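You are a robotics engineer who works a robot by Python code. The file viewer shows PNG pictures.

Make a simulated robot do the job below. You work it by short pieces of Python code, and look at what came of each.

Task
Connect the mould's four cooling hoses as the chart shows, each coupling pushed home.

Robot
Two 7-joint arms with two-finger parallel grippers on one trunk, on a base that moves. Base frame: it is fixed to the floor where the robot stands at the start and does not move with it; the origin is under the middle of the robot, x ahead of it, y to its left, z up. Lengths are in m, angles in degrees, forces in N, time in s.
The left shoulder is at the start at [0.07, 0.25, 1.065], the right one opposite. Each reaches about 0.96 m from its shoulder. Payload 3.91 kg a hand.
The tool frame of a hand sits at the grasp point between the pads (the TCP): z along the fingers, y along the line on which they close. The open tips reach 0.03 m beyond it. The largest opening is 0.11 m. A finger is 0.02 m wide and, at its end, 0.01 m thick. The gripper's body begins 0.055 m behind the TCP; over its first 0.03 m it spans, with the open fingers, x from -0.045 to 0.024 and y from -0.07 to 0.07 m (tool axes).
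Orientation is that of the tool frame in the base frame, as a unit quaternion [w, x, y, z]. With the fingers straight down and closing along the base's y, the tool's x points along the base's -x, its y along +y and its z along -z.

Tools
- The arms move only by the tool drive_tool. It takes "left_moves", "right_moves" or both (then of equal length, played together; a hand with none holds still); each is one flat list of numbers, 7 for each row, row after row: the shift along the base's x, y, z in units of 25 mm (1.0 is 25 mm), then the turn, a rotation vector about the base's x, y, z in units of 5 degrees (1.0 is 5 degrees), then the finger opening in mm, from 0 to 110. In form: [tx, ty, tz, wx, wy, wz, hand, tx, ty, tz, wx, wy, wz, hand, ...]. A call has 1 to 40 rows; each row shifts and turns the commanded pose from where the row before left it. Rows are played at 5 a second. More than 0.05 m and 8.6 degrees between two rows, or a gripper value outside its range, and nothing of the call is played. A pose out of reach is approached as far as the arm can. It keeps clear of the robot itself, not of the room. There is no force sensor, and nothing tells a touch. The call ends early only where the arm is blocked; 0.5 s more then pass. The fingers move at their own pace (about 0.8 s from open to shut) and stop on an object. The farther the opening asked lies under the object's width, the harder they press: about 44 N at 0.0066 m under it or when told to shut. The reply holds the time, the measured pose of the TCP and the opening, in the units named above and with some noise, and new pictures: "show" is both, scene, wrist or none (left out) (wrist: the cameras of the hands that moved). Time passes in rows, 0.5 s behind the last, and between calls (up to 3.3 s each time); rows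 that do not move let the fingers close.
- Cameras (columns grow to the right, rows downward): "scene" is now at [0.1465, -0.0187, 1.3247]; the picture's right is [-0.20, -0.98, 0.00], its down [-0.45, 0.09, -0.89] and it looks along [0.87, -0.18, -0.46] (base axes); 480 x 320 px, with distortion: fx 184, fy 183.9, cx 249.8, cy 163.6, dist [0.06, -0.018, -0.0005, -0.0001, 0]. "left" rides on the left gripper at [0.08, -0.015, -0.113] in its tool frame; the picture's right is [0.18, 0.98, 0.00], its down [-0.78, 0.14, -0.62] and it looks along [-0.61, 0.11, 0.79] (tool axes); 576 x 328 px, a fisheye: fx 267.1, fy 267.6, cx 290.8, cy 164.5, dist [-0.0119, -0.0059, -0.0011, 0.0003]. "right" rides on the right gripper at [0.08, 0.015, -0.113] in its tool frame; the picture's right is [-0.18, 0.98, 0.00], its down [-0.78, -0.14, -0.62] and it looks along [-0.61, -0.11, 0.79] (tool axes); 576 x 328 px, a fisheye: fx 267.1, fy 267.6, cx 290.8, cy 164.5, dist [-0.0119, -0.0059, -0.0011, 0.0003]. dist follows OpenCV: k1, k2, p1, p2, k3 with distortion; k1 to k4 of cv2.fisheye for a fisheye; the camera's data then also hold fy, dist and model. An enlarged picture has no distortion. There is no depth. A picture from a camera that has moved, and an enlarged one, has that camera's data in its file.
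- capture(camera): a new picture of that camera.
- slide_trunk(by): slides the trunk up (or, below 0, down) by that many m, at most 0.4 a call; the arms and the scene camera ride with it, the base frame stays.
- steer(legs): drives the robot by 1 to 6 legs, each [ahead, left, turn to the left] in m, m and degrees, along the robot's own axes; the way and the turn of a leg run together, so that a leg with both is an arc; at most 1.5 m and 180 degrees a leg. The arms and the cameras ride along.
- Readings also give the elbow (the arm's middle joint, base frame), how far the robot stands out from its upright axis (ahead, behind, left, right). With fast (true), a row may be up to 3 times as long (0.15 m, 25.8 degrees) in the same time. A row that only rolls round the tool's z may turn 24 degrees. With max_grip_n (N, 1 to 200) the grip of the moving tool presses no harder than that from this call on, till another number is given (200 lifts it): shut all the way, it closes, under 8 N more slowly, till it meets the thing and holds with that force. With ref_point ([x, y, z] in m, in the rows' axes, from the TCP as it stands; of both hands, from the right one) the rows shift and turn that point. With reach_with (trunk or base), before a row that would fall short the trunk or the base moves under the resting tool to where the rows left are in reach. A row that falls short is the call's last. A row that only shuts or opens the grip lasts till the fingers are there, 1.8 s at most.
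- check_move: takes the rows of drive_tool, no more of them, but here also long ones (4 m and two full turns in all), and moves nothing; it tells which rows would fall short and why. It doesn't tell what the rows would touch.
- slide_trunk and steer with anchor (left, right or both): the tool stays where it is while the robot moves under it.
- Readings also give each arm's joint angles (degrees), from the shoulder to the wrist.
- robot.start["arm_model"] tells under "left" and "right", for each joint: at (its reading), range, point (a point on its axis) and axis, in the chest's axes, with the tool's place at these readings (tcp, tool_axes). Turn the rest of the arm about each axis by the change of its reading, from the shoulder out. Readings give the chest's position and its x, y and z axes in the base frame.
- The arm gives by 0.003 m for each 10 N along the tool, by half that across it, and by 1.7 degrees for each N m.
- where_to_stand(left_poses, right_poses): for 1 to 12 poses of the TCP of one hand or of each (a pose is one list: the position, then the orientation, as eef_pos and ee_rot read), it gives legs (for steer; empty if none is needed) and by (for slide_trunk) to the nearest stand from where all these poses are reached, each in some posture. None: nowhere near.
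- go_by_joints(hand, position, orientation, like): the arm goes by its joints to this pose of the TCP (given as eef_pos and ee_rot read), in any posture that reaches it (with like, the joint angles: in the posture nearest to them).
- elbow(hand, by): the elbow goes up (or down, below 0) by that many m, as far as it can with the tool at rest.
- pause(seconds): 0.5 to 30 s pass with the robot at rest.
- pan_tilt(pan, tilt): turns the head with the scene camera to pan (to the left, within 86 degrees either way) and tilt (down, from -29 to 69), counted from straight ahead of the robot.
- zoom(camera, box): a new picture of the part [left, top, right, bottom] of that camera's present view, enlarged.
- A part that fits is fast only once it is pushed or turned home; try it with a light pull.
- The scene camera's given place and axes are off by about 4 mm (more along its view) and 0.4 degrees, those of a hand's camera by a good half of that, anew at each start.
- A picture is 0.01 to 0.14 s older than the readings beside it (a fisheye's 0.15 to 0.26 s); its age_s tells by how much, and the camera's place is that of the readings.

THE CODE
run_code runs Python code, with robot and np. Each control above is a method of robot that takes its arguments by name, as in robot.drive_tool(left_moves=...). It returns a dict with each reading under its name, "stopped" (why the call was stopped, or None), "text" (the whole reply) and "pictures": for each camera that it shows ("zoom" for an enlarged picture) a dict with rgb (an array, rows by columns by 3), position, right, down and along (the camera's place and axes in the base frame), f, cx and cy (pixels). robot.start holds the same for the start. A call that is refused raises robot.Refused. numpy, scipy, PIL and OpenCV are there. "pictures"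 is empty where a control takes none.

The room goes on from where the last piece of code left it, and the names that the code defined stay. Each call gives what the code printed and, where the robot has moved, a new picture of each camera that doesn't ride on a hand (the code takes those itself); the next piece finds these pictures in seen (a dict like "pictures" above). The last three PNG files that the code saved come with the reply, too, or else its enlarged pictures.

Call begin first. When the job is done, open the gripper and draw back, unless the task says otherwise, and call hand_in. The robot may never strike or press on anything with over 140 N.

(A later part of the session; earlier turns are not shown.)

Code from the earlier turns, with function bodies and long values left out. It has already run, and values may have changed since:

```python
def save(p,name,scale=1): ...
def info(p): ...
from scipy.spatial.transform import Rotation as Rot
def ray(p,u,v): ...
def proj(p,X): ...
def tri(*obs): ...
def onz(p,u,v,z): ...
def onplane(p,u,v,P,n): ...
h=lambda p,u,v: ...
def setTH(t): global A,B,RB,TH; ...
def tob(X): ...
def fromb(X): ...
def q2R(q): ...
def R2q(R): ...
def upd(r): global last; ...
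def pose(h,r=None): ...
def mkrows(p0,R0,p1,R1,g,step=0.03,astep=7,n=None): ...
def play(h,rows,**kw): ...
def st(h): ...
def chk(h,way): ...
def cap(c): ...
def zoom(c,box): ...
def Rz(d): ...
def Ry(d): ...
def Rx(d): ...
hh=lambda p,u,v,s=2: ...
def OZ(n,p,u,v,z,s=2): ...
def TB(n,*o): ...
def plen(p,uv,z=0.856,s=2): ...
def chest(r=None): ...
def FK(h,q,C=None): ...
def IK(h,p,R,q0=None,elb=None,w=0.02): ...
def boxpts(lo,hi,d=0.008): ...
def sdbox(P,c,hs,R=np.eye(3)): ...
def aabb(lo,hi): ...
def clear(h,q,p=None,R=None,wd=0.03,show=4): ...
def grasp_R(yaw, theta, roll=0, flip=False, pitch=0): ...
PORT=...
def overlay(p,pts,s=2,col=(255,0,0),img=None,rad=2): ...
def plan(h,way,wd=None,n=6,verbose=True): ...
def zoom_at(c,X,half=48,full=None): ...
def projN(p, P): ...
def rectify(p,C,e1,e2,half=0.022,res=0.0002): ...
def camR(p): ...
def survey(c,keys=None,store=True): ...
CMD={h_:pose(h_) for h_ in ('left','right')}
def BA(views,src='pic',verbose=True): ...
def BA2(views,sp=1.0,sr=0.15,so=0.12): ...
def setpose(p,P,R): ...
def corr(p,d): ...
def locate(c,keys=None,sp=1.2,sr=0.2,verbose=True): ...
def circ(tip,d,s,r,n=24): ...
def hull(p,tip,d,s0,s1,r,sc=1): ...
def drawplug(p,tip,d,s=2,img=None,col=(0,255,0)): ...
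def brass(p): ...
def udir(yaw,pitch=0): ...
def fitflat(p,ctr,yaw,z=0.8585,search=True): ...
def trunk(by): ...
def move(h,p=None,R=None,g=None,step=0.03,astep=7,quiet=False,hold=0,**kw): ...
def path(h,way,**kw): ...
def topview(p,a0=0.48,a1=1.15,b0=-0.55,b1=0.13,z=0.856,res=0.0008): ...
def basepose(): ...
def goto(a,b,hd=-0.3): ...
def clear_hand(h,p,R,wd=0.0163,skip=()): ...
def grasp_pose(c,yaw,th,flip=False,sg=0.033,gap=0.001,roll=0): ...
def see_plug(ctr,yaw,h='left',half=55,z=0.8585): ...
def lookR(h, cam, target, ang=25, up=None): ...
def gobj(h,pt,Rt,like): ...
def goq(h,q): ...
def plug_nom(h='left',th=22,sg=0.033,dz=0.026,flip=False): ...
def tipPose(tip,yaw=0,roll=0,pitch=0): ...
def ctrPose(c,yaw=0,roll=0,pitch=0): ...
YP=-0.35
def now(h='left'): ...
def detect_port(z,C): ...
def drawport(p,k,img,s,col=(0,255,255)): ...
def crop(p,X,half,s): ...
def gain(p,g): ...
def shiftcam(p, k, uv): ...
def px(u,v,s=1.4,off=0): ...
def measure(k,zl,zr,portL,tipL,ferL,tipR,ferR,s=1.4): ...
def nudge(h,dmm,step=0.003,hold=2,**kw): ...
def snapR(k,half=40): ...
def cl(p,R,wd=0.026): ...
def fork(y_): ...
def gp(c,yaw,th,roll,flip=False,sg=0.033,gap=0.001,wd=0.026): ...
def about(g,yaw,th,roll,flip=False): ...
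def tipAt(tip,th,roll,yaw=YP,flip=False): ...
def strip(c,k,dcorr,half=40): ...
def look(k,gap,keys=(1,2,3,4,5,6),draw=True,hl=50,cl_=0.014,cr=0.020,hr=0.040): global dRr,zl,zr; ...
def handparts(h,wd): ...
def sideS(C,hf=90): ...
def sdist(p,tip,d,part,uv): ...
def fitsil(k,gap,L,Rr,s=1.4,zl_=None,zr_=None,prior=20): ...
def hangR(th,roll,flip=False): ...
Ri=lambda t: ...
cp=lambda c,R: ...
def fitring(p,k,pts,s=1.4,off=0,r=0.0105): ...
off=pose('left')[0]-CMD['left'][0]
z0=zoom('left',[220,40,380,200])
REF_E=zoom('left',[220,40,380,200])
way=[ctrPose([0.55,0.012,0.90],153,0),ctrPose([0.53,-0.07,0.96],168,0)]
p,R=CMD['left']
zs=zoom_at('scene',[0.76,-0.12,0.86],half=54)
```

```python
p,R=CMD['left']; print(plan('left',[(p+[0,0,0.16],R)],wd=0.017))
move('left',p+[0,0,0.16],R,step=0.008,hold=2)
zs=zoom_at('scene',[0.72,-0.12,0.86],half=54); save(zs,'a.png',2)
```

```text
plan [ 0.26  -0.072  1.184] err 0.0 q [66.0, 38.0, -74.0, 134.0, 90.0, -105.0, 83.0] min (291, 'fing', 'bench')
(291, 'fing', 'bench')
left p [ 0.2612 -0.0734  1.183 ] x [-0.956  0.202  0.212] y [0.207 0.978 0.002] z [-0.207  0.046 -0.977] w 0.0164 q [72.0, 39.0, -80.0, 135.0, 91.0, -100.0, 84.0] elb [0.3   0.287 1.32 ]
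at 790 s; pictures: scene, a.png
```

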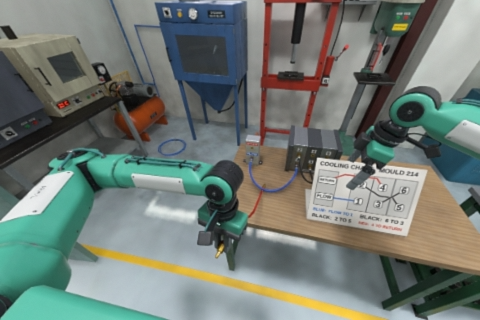

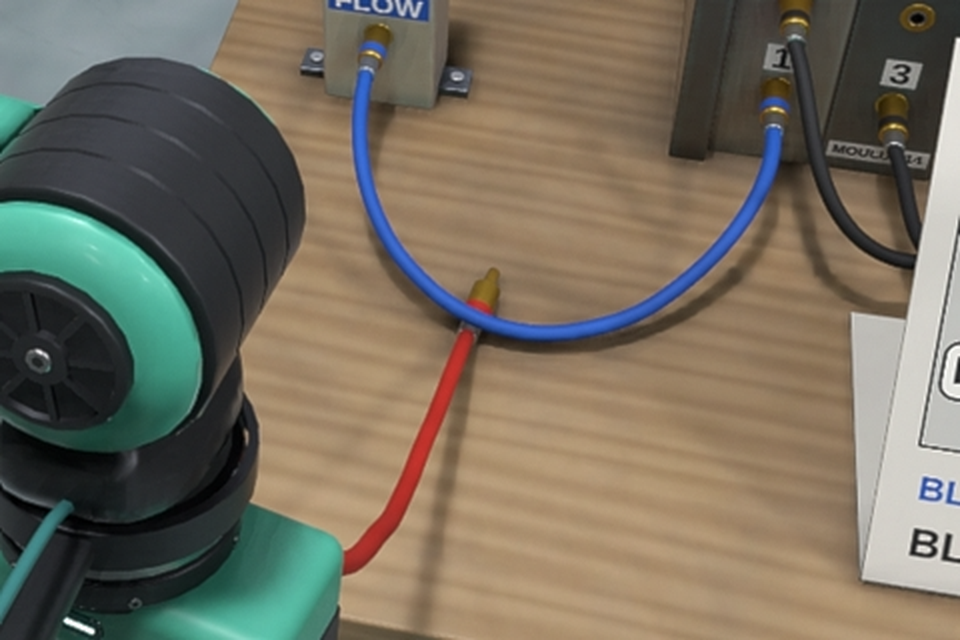

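```python
p,R=CMD['left']; print(plan('left',[(p+[-0.02,0.03,0.10],R)],wd=0.017))
move('left',p+[-0.02,0.03,0.10],R,step=0.008,hold=2)
zs=zoom_at('scene',[0.68,-0.12,0.86],half=54); save(zs,'a.png',2)
save(cap('right'),'b.png',2)
```

```text
plan [ 0.24  -0.042  1.284] err 0.0 q [82.0, 43.0, -71.0, 139.0, 110.0, -105.0, 87.0] min (399, 'fing', 'bench')
(399, 'fing', 'bench')
left p [ 0.2409 -0.0405  1.2836] x [-0.956  0.202  0.212] y [0.207 0.978 0.002] z [-0.207  0.046 -0.977] w 0.0164 q [86.0, 44.0, -74.0, 139.0, 111.0, -102.0, 86.0] elb [0.29  0.314 1.4  ]
at 794 s; pictures: scene, a.png, b.png
```

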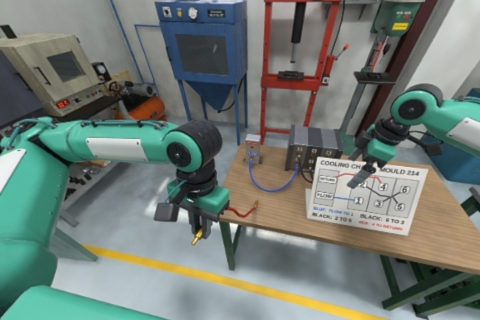

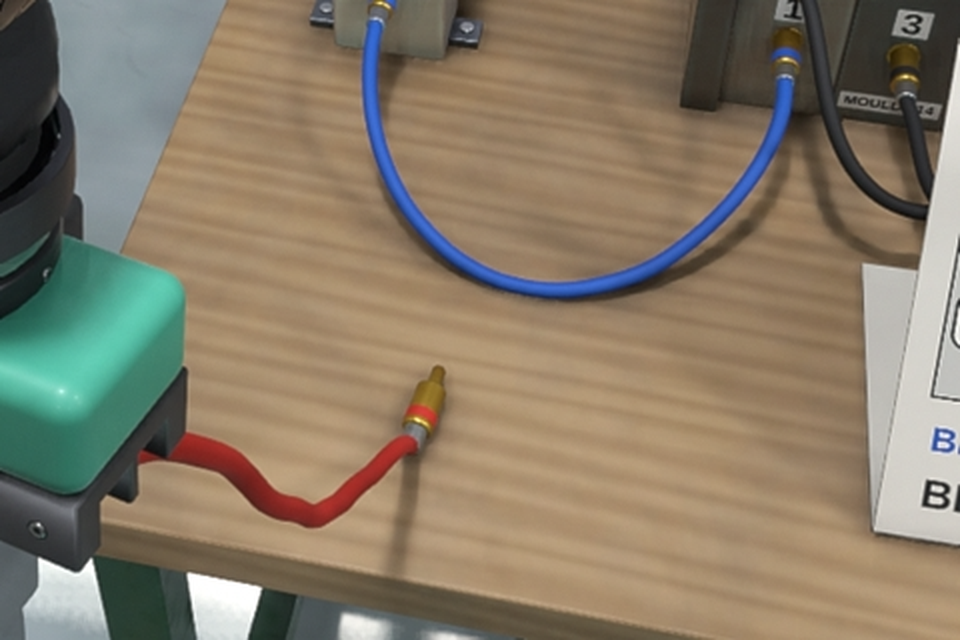

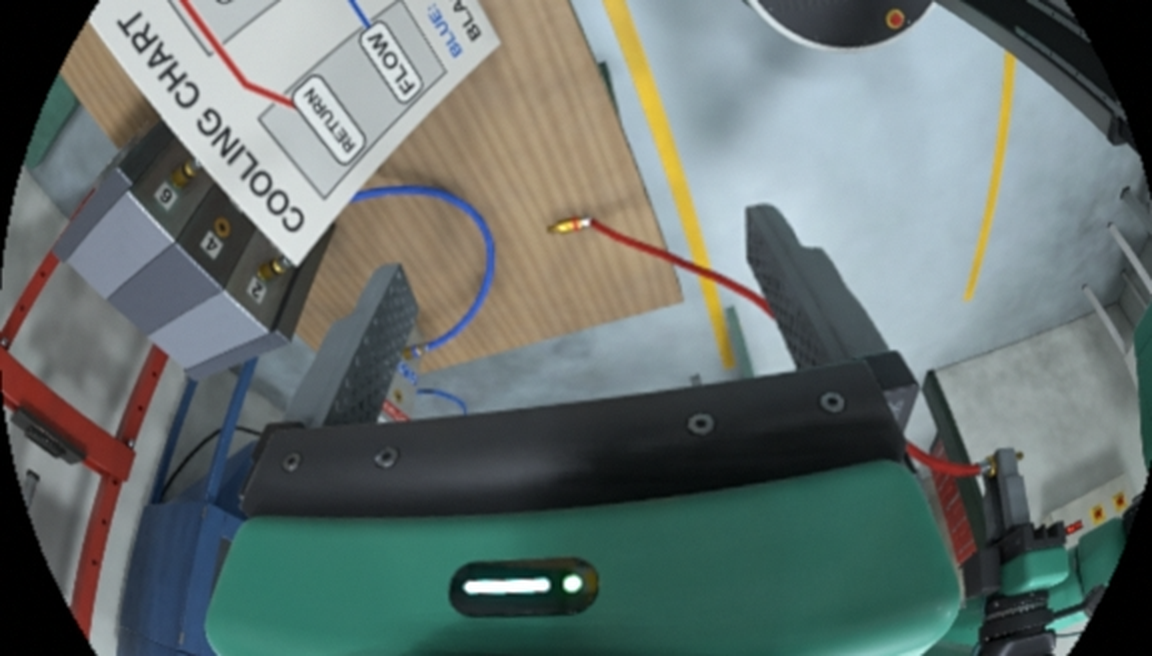

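```python
way=[ctrPose([0.30,0.01,1.28],128,0),ctrPose([0.38,0.02,1.30],85,0),ctrPose([0.46,-0.03,1.32],42,0),ctrPose([0.52,-0.11,1.34],0,0)]
print(plan('left',way,wd=0.017)); chk('left',way)
path('left',way,step=0.015,astep=5,quiet=True,hold=0); st('left')
upd(robot.pause(seconds=1))
save(cap('scene'),'a.png',2); save(cap('right'),'b.png',2)
```

```text
plan [0.303 0.006 1.304] err 0.0 q [86.0, 47.0, -70.0, 131.0, 106.0, -114.0, 36.0] min (461, 'fing', 'bench')
 plan [0.38  0.015 1.324] err 0.0 q [91.0, 46.0, -74.0, 123.0, 96.0, -115.0, -18.0] min (455, 'fing', 'bench')
 plan [ 0.456 -0.033  1.344] err 0.0 q [92.0, 38.0, -74.0, 112.0, 87.0, -111.0, -66.0] min (447, 'body', 'chart')
 plan [ 0.515 -0.11   1.364] err 0.0 q [94.0, 28.0, -74.0, 99.0, 85.0, -103.0, -110.0] min (372, 'fing', 'chart')
(372, 'fing', 'chart')
8 rows: every row is in reach
left p [ 0.5171 -0.1083  1.3626] x [ 0.979 -0.002  0.203] y [-0.002 -1.    -0.   ] z [ 0.203 -0.    -0.979] w 0.0166 q [102.0, 30.0, -85.0, 100.0, 91.0, -95.0, -110.0] elb [0.343 0.235 1.49 ]
at 806 s; pictures: scene, a.png, b.png
```

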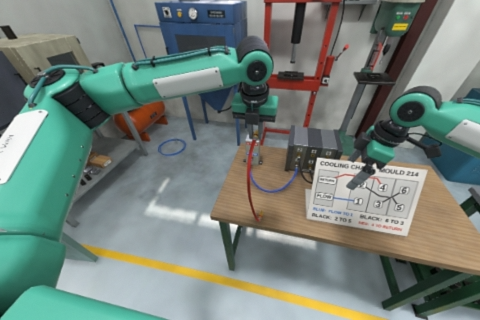

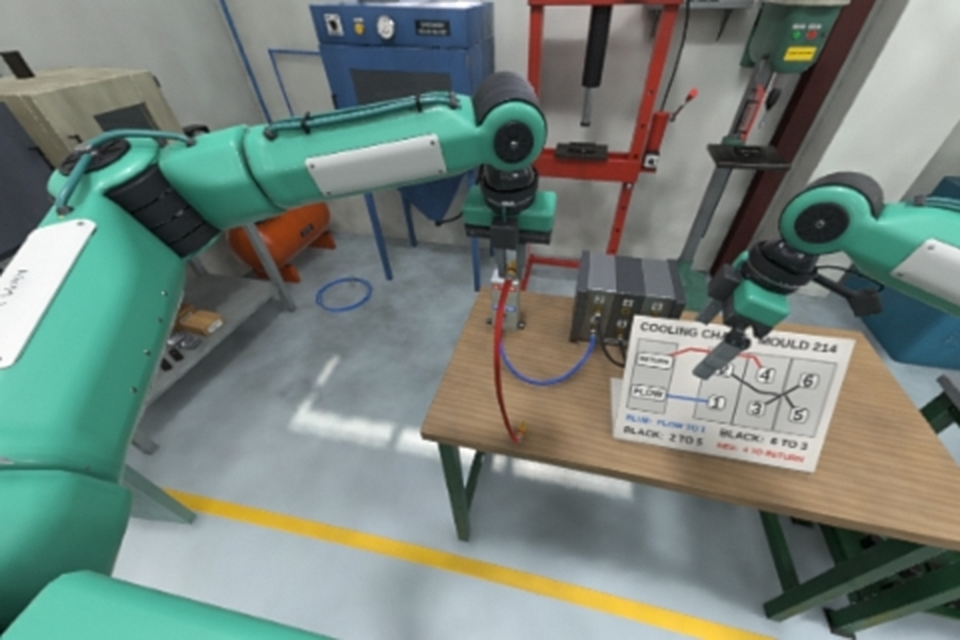

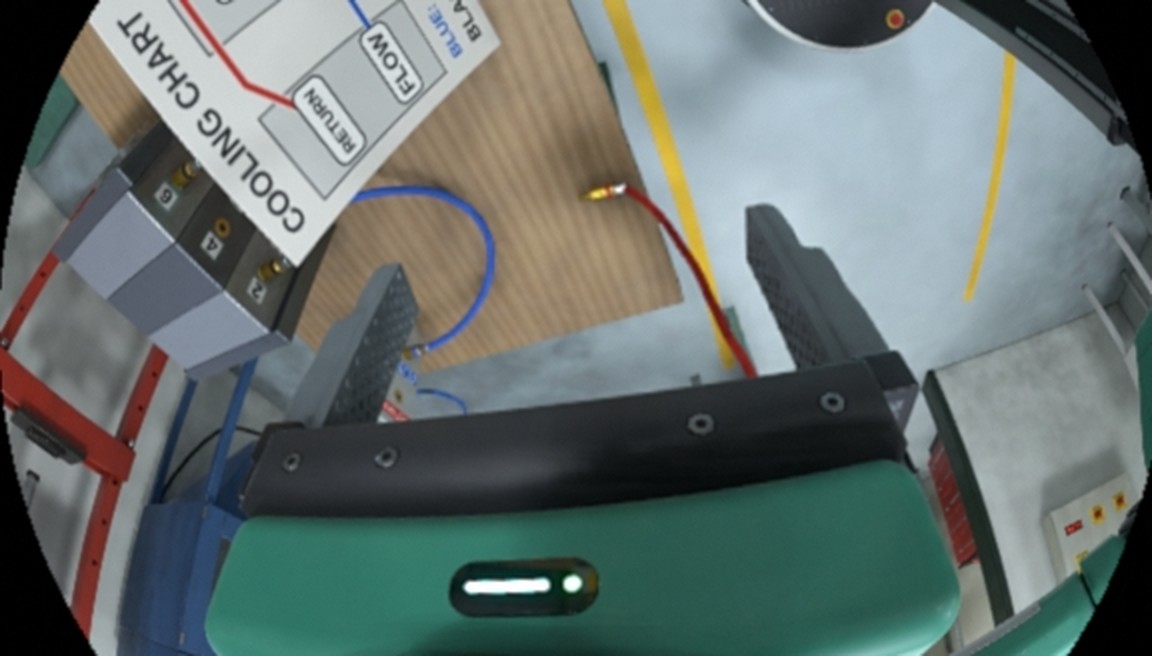

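```python
way=[ctrPose([0.54,-0.06,1.42],0,0)]
print(plan('left',way,wd=0.017)); chk('left',way)
path('left',way,step=0.012,quiet=True)
trunk(0.08); st('left'); st('right')
goto(0.16,-0.20,0.0)
upd(robot.pause(seconds=1))
save(cap('scene'),'a.png',2); save(cap('right'),'b.png',2)
```

```text
plan [ 0.535 -0.06   1.444] err 0.0 q [107.0, 33.0, -82.0, 93.0, 95.0, -101.0, -119.0] min (383, 'fing', 'chart')
(383, 'fing', 'chart')
1 rows: every row is in reach
trunk 0.0788 [-0.929, 0.011]
left p [ 0.5376 -0.0583  1.5219] x [ 0.979 -0.002  0.204] y [-0.002 -1.     0.002] z [ 0.204 -0.002 -0.979] w 0.0162 q [108.0, 33.0, -82.0, 94.0, 96.0, -100.0, -118.0] elb [0.32  0.254 1.604]
right p [ 0.5007 -0.4037  1.3681] x [-0.186 -0.957 -0.22 ] y [-0.982  0.191  0.001] z [ 0.041  0.216 -0.975] w 0.1099 q [91.0, 49.0, -82.0, 105.0, 98.0, -87.0, -22.0] elb [ 0.268 -0.739  1.501]
base 0.1579 -0.202 -0.3
left pred-read [ 0.0002 -0.0061  0.0003]
right pred-read [-0.0029 -0.0044 -0.0003]
at 816 s; pictures: scene, a.png, b.png
```

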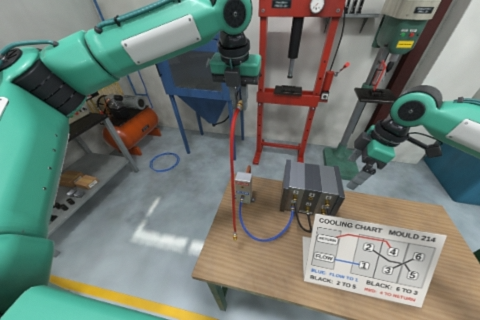

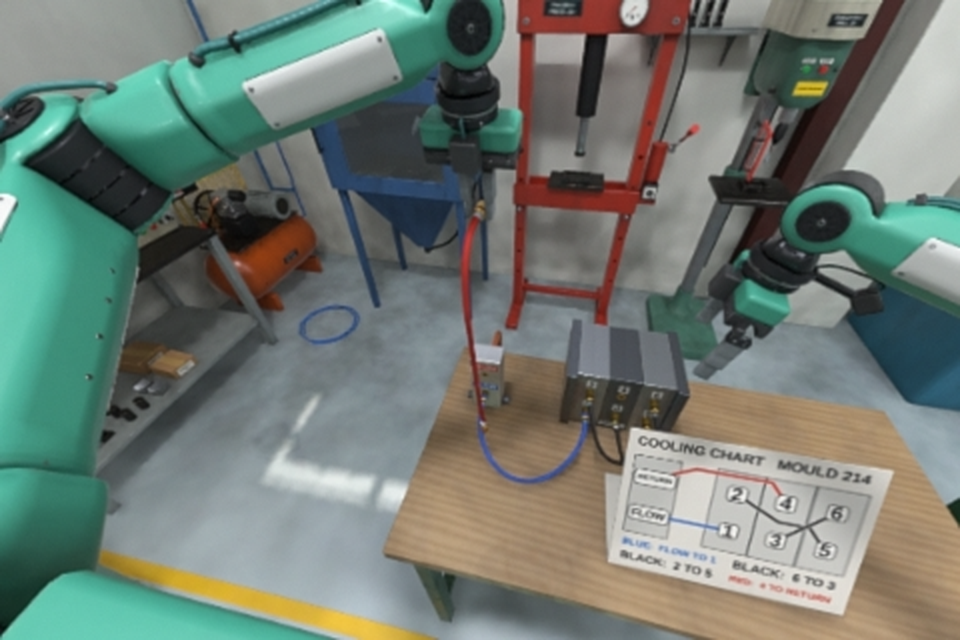

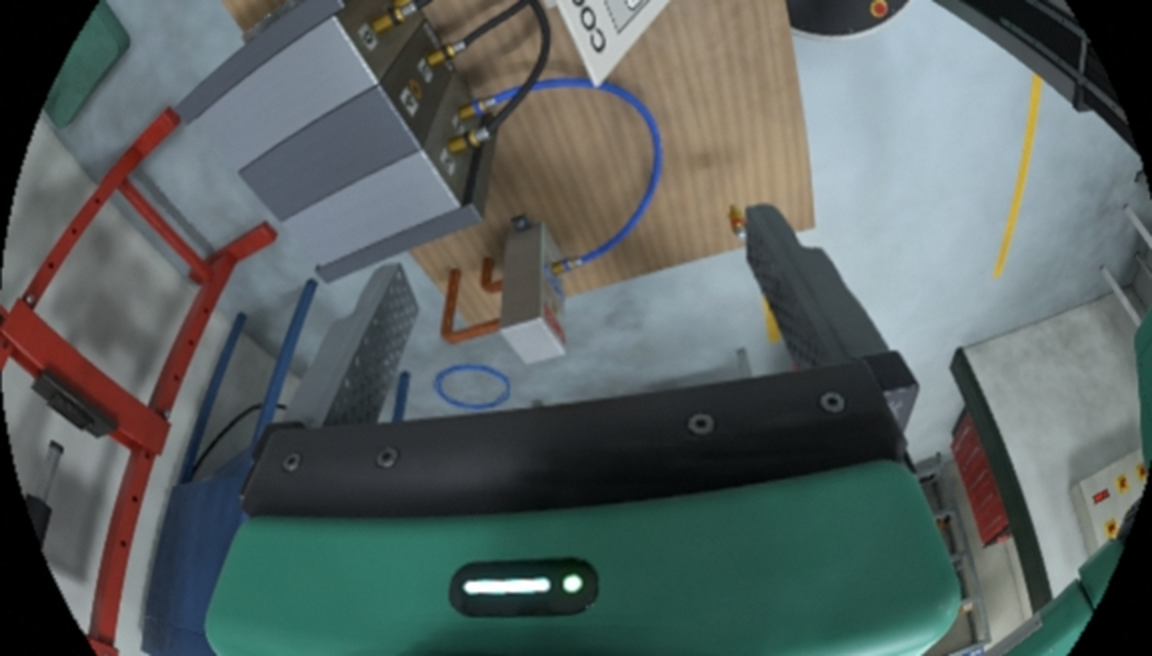

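```python
upd(robot.pause(seconds=6))
ims=[]
for i in range(4):
    ps=cap('scene'); ims.append(ps['rgb'][80:280,190:300]); upd(robot.pause(seconds=0.5))
save(np.hstack(ims),'a.png',3)
ps=cap('scene'); pr=cap('right'); save(pr,'b.png',2)
```

```text
at 831 s; pictures: scene, a.png, b.png
```

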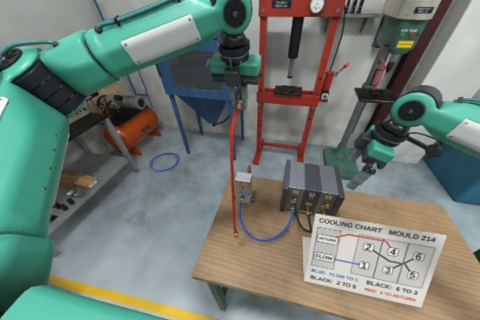

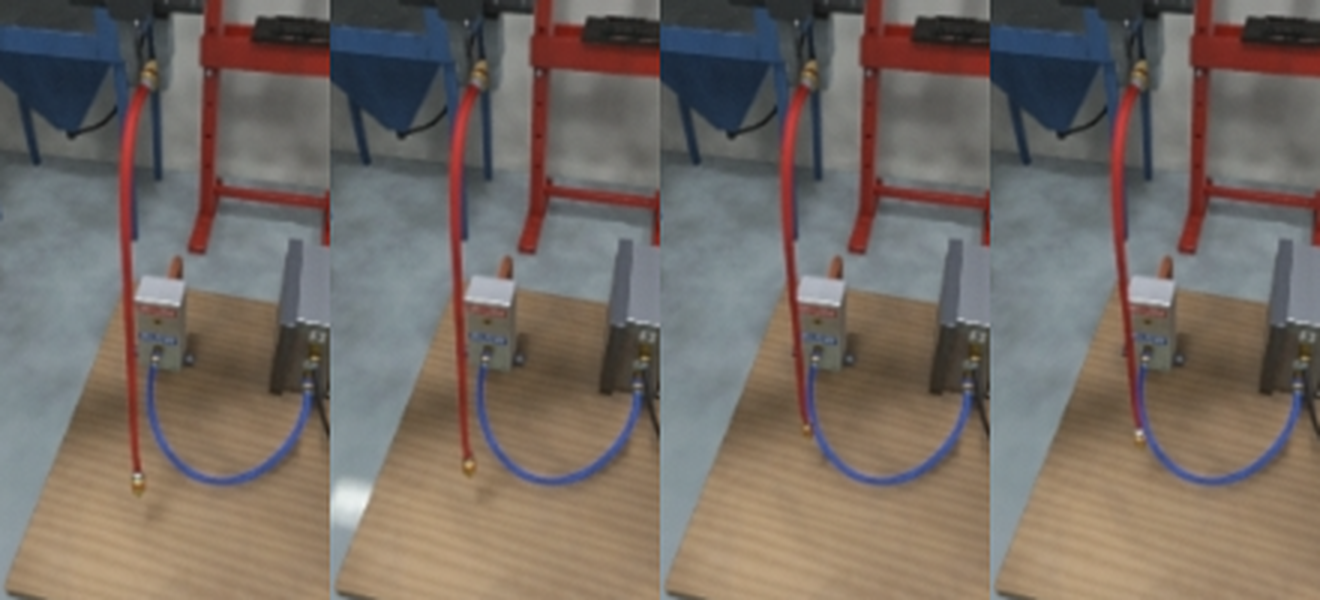

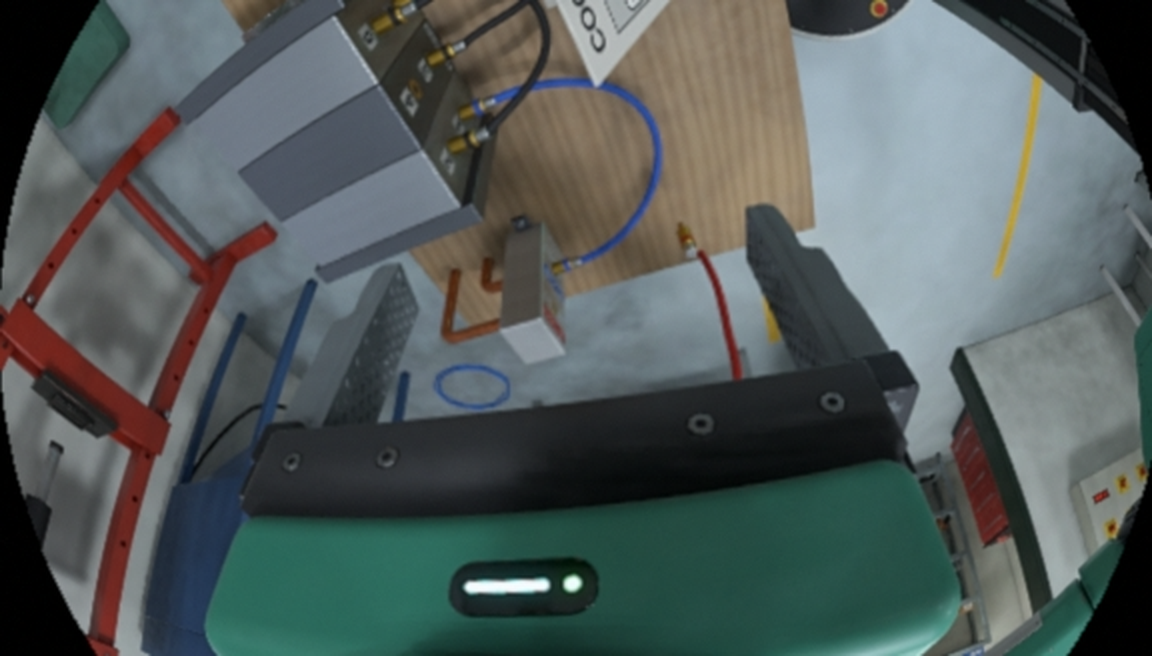

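```python
way=[ctrPose([0.83,0.01,1.49],0,0),ctrPose([0.83,0.01,1.40],0,0),ctrPose([0.82,0.0,1.34],0,0)]
print(plan('left',way,wd=0.017)); chk('left',way)
path('left',way[:1],step=0.006,quiet=True)
path('left',way[1:],step=0.008,quiet=True,hold=3); st('left')
ps=cap('scene'); pr=cap('right'); save(ps,'a.png',2); save(pr,'b.png',2)
```

```text
plan [0.825 0.01  1.514] err 0.0 q [106.0, 37.0, -84.0, 86.0, 93.0, -99.0, -131.0] min (441, 'fing', 'manif')
 plan [0.825 0.01  1.424] err 0.0 q [99.0, 40.0, -87.0, 92.0, 88.0, -92.0, -128.0] min (352, 'fing', 'manif')
 plan [0.815 0.    1.364] err 0.0 q [95.0, 40.0, -89.0, 96.0, 84.0, -87.0, -125.0] min (296, 'fing', 'manif')
(296, 'fing', 'manif')
3 rows: every row is in reach
left p [0.8135 0.0023 1.3642] x [ 0.977 -0.002  0.213] y [-0.002 -1.     0.   ] z [ 0.213 -0.001 -0.977] w 0.0162 q [94.0, 41.0, -88.0, 97.0, 84.0, -88.0, -124.0] elb [0.545 0.297 1.522]
at 846 s; pictures: scene, a.png, b.png
```

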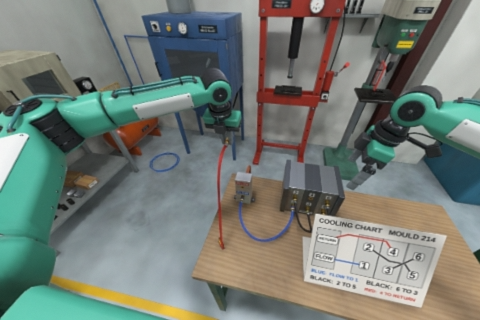

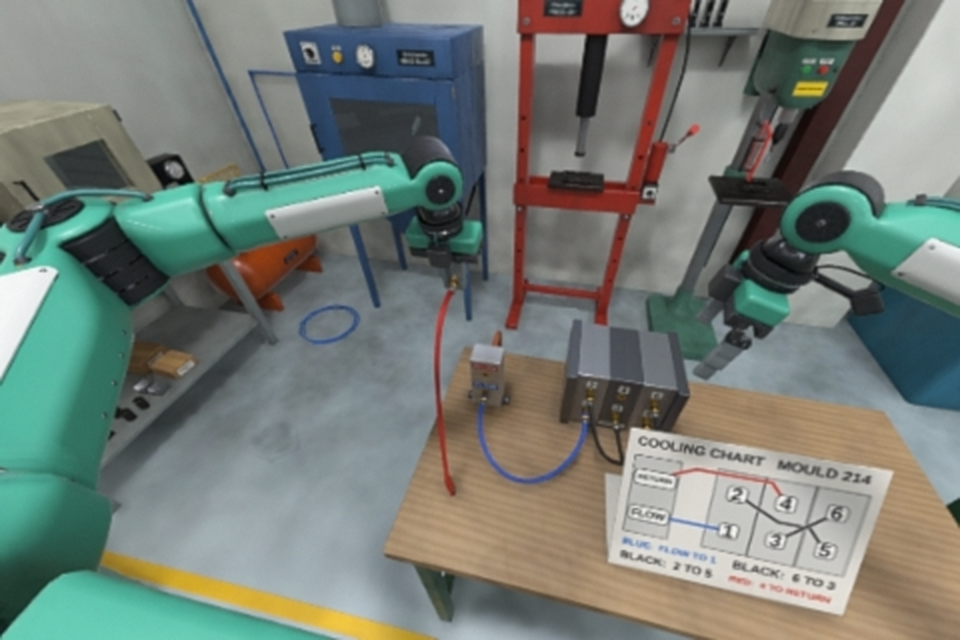

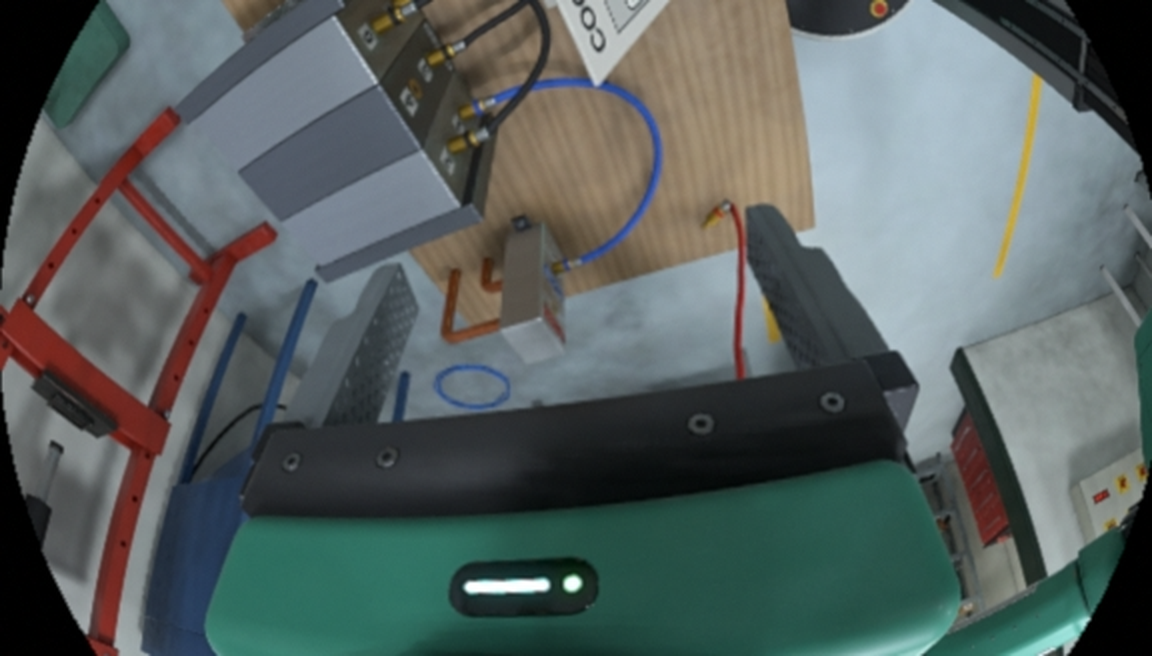

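```python
goto(0.192,-0.341,-0.2)
ROBS=Rot.from_matrix(np.array([[-0.2568,-0.9487,0.1845],[-0.7705,0.3162,0.5534],[-0.5834,0,-0.8122]])).as_matrix(); POBS=np.array([0.8256,-0.5506,1.19])
p,R=CMD['left']; move('left',p+[0,-0.06,0.0],R,step=0.012,quiet=True)
trunk(-0.08); st('left'); st('right')
way=[(POBS+[0,0,0.06],ROBS),(POBS,ROBS)]
print(plan('right',way,wd=0.11))
ps=cap('scene'); save(ps,'a.png',2)
```

```text
base 0.1942 -0.3373 -0.2
left pred-read [0.0022 0.0011 0.0004]
right pred-read [ 0.0006  0.0001 -0.0002]
trunk -0.077 [-0.85, 0.09]
left p [ 0.8498 -0.1965  1.2854] x [0.977 0.    0.211] y [ 0.001 -1.    -0.002] z [ 0.211  0.002 -0.977] w 0.0162 q [94.0, 34.0, -88.0, 95.0, 83.0, -88.0, -119.0] elb [0.608 0.118 1.442]
right p [ 0.7743 -0.5428  1.2884] x [-0.188 -0.957 -0.22 ] y [-0.981  0.192  0.001] z [ 0.041  0.217 -0.975] w 0.1099 q [90.0, 49.0, -82.0, 105.0, 97.0, -87.0, -22.0] elb [ 0.54  -0.875  1.422]
 plan [ 0.826 -0.551  1.25 ] err 0.0 q [79.0, 54.0, -76.0, 99.0, 101.0, -64.0, -30.0] min (105, 'fing', 'chart')
 plan [ 0.826 -0.551  1.19 ] err 0.0 q [74.0, 53.0, -78.0, 98.0, 99.0, -59.0, -33.0] min (50, 'fing', 'chart')
(50, 'fing', 'chart')
at 853 s; pictures: scene, a.png
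```

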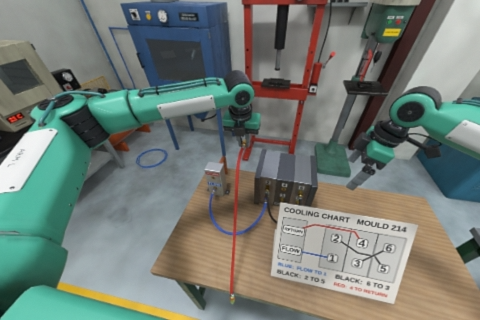

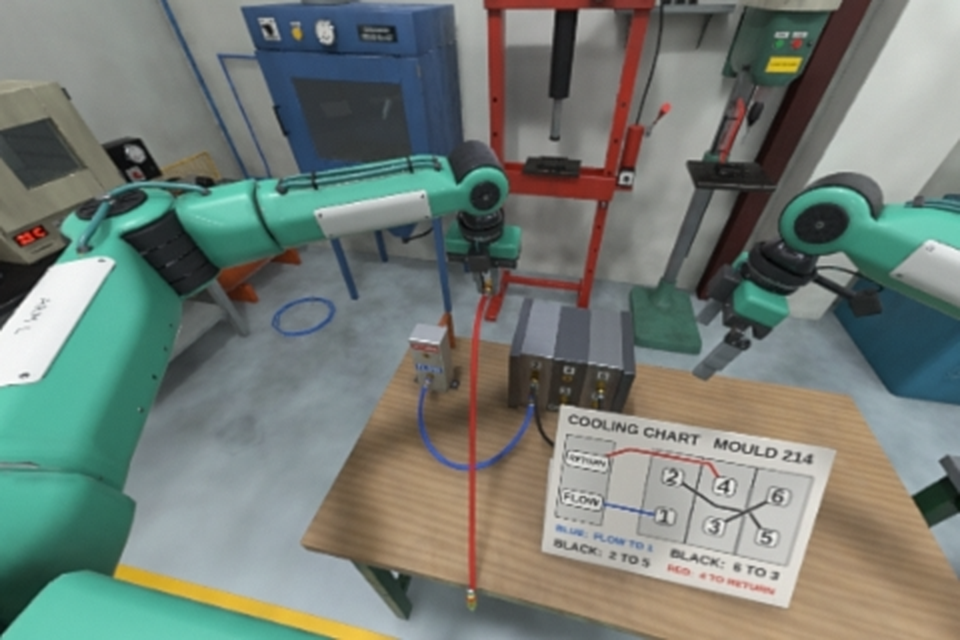

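```python
way=[ctrPose([0.83,-0.12,1.36],0,0),ctrPose([0.84,0.0,1.45],-8,0),ctrPose([0.85,0.13,1.45],-15,0),ctrPose([0.85,0.13,1.28],-15,0)]
print(plan('left',way,wd=0.017)); chk('left',way)
path('left',way[:3],step=0.008,quiet=True,hold=0); upd(robot.pause(seconds=2)); st('left')
ps=cap('scene'); pr=cap('right'); save(ps,'a.png',2); save(pr,'b.png',2)
```

```text
plan [ 0.825 -0.12   1.384] err 0.0 q [102.0, 43.0, -83.0, 97.0, 90.0, -96.0, -126.0] min (215, 'fing', 'plateL')
 plan [0.835 0.001 1.474] err 0.0 q [108.0, 50.0, -80.0, 86.0, 94.0, -104.0, -150.0] min (328, 'fing', 'manif')
 plan [0.845 0.131 1.474] err 8.4 q [105.0, 57.0, -75.0, 77.0, 90.0, -106.0, -172.0] min (399, 'fing', 'manif')
 plan [0.845 0.131 1.304] err 6.6 q [95.0, 64.0, -87.0, 86.0, 90.0, -86.0, -172.0] min (247, 'fing', 'manif')
(215, 'fing', 'plateL')
8 rows: left hand would fall short: row 6, 7, 8 (row 6: joint 7 at its end (1 is at the shoulder); short by 0.013 m and 1.0 degrees; another posture of the arm reaches the last pose; with reach_with the robot looks for a place from which the rows are in reach)
!!! off by [-0.001  -0.0153 -0.0007] 0.9 | 
Traceback (most recent call last):
  File "code174", line 3, in <module>
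    path('left',way[:3],step=0.008,quiet=True,hold=0); upd(robot.pause(seconds=2)); st('left')
    ~~~~^^^^^^^^^^^^^^^^^^^^^^^^^^^^^^^^^^^^^^^^^^^^^
  File "code31", line 17, in path
    if r.get('bad'): raise RuntimeError('move fell short')
                     ^^^^^^^^^^^^^^^^^^^^^^^^^^^^^^^^^^^^^
RuntimeError: move fell short
at 867 s; pictures: scene
```

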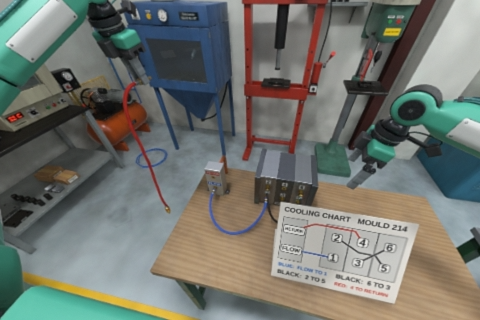

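```python
path('left',[ctrPose([0.85,0.125,1.45],-8,0)],step=0.005,astep=2,hold=0); upd(robot.pause(seconds=2))
ps=cap('scene'); pr=cap('right'); save(ps,'a.png',2); save(pr,'b.png',2)
```

```text
left p [0.8452 0.1256 1.4734] x [ 0.968 -0.144  0.208] y [-0.147 -0.989  0.   ] z [ 0.205 -0.031 -0.978] w 0.0162 q [105.0, 56.0, -74.0, 77.0, 89.0, -108.0, -167.0] elb [0.499 0.235 1.478]
at 875 s; pictures: scene, a.png, b.png
```

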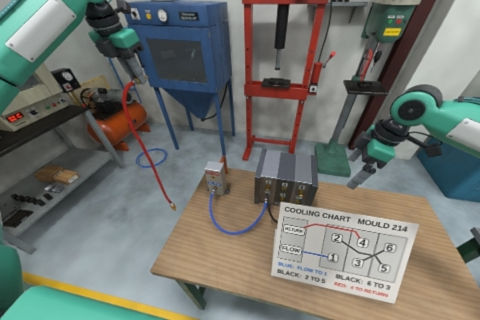

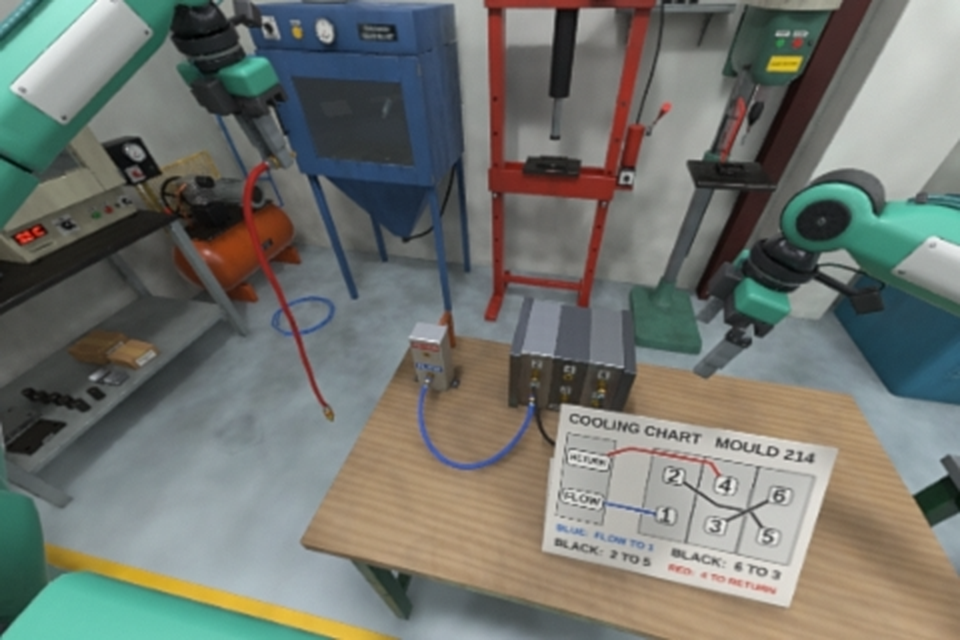

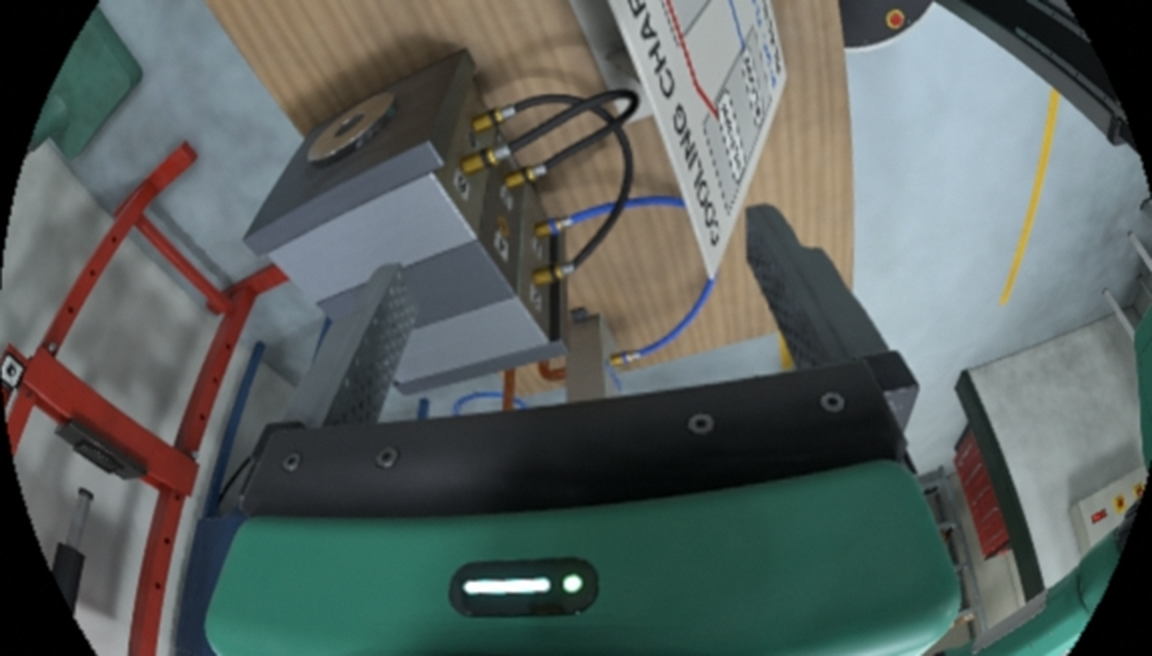

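```python
way=[ctrPose([0.85,0.125,1.24],-5,0),ctrPose([0.85,0.0,1.19],-3,0),ctrPose([0.845,-0.16,1.13],0,0),ctrPose([0.84,-0.29,1.06],YP,0)]
print(plan('left',way,wd=0.017)); chk('left',way)
path('left',way,step=0.010,quiet=True,hold=0); upd(robot.pause(seconds=1)); st('left'); now()
ps=cap('scene'); pr=cap('right'); save(ps,'a.png',2); save(pr,'b.png',2)
z1=zoom('left',[220,40,380,200]); save(np.hstack([REF_E['rgb'],z1['rgb']]),'c.png',1.2)
```

```text
plan [0.845 0.125 1.264] err 0.0 q [87.0, 64.0, -80.0, 88.0, 84.0, -86.0, -161.0] min (208, 'fing', 'manif')
 plan [0.845 0.    1.214] err 0.0 q [83.0, 55.0, -83.0, 96.0, 79.0, -83.0, -142.0] min (143, 'fing', 'manif')
 plan [ 0.84  -0.16   1.154] err 0.0 q [79.0, 38.0, -86.0, 96.0, 71.0, -82.0, -121.0] min (84, 'fing', 'plateL')
 plan [ 0.835 -0.29   1.084] err 0.0 q [75.0, 21.0, -90.0, 87.0, 65.0, -79.0, -112.0] min (36, 'body', 'chart')
(36, 'body', 'chart')
9 rows: every row is in reach
left p [ 0.8362 -0.2902  1.0851] x [ 0.979 -0.005  0.206] y [-0.006 -1.     0.004] z [ 0.206 -0.005 -0.979] w 0.0162 q [74.0, 22.0, -88.0, 89.0, 64.0, -80.0, -112.0] elb [0.629 0.041 1.311]
  clear [(38, 'body', 'chart'), (45, 'fing', 'plateL'), (56, 'fing', 'mould'), (79, 'fing', 'chart')]
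at 895 s; pictures: scene, a.png, b.png, c.png
```

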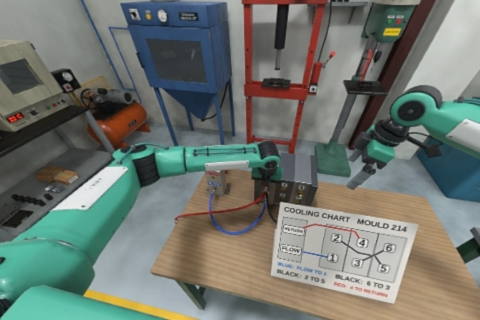

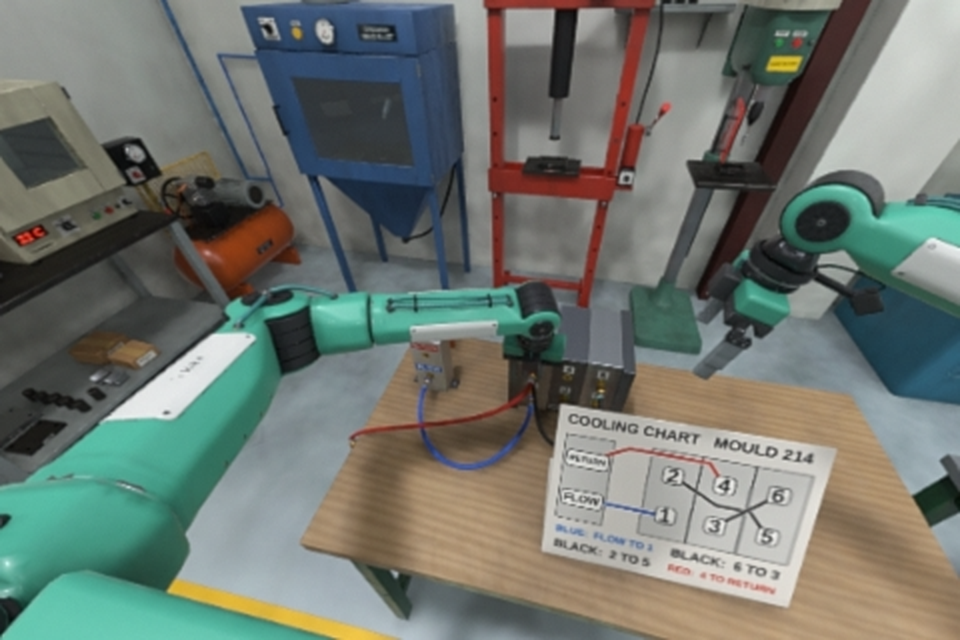

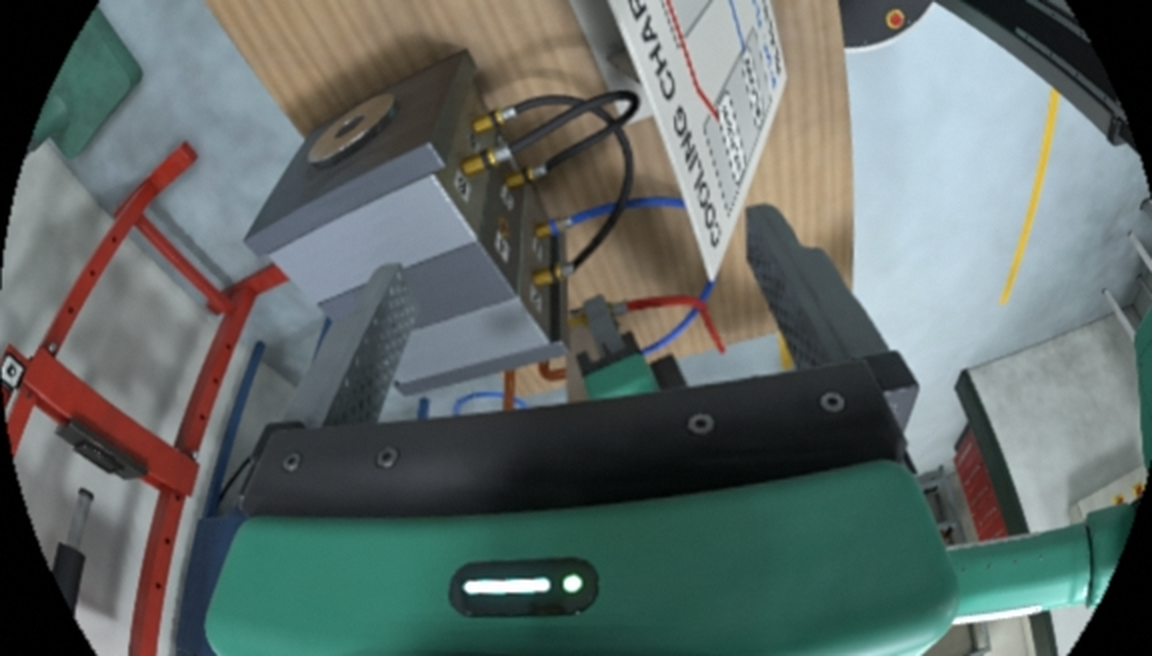

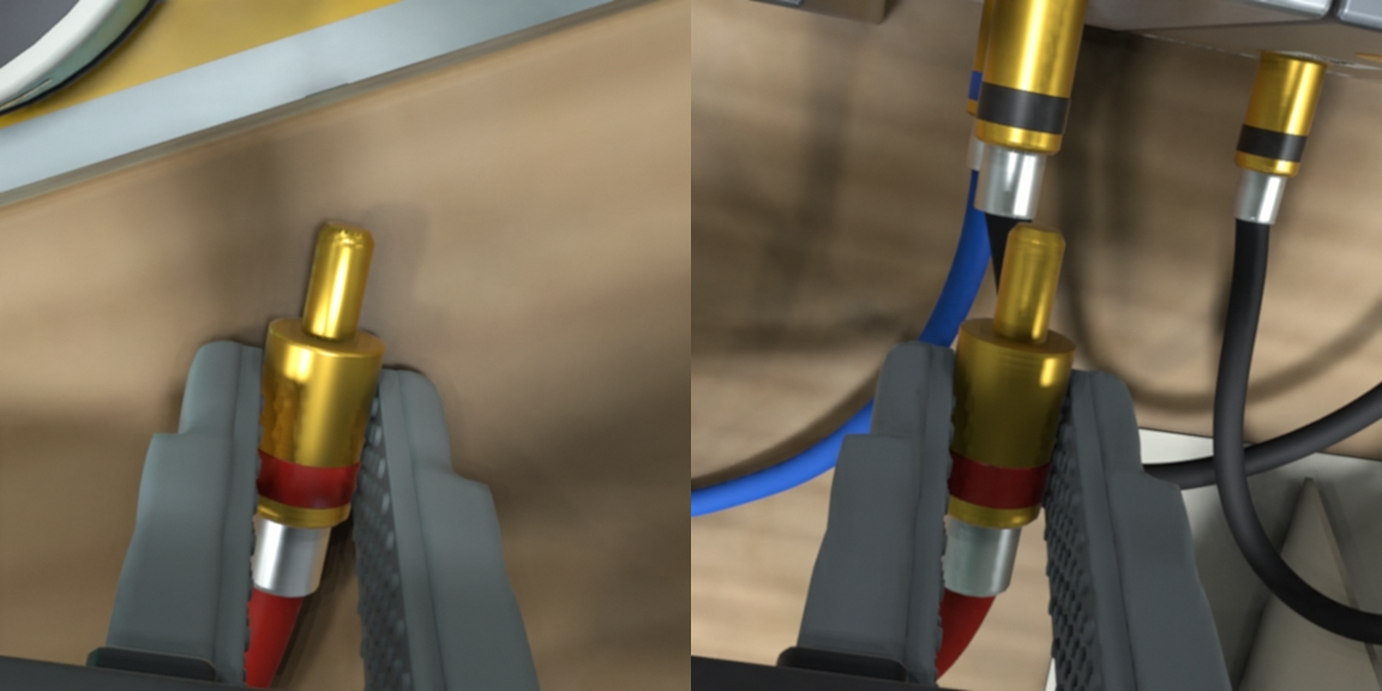

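```python
way=[(POBS+[0,0,0.06],ROBS),(POBS,ROBS)]
path('right',way,step=0.02,quiet=True); st('right')
way=[ctrPose([0.845,-0.355,1.035],YP,0),tipPose(PORT[4]-udir(YP)*0.030,YP,0)]
print(plan('left',way,wd=0.017))
path('left',way,step=0.007,hold=2); now()
z1=zoom('scene',[145,195,205,235]); save(z1,'a.png',1.5)
save(cap('right'),'c.png',2)
look(4,30,keys=(4,),hl=62,cl_=0.008,cr=0.012,hr=0.055)
```

```text
right p [ 0.826  -0.5517  1.1896] x [-0.259 -0.774 -0.578] y [-0.948  0.318 -0.001] z [ 0.184  0.548 -0.816] w 0.1099 q [73.0, 54.0, -77.0, 99.0, 98.0, -60.0, -32.0] elb [ 0.508 -0.895  1.349]
 plan [ 0.84  -0.355  1.059] err 0.0 q [72.0, 12.0, -90.0, 79.0, 62.0, -78.0, -111.0] min (35, 'body', 'chart')
 plan [ 0.839 -0.363  1.014] err 0.0 q [69.0, 10.0, -92.0, 74.0, 59.0, -75.0, -111.0] min (25, 'body', 'chart')
(25, 'body', 'chart')
left p [ 0.8386 -0.3552  1.0596] x [ 0.978 -0.007  0.208] y [-0.008 -1.     0.004] z [ 0.208 -0.006 -0.978] w 0.0162 q [72.0, 13.0, -89.0, 80.0, 62.0, -79.0, -110.0] elb [ 0.64  -0.02   1.296]
left p [ 0.8387 -0.3621  1.0152] x [ 0.979 -0.006  0.204] y [-0.006 -1.     0.002] z [ 0.204 -0.003 -0.979] w 0.0162 q [68.0, 11.0, -91.0, 76.0, 59.0, -76.0, -111.0] elb [ 0.635 -0.034  1.273]
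  clear [(25, 'body', 'chart'), (36, 'flange', 'chart'), (38, 'wrist', 'chart'), (53, 'fing', 'mould')]
locate right [4] [-1.18 -0.98 -0.37  0.08 -0.08 -0.03] res 0.01
at 903 s; pictures: scene, a.png, c.png, b.png
```

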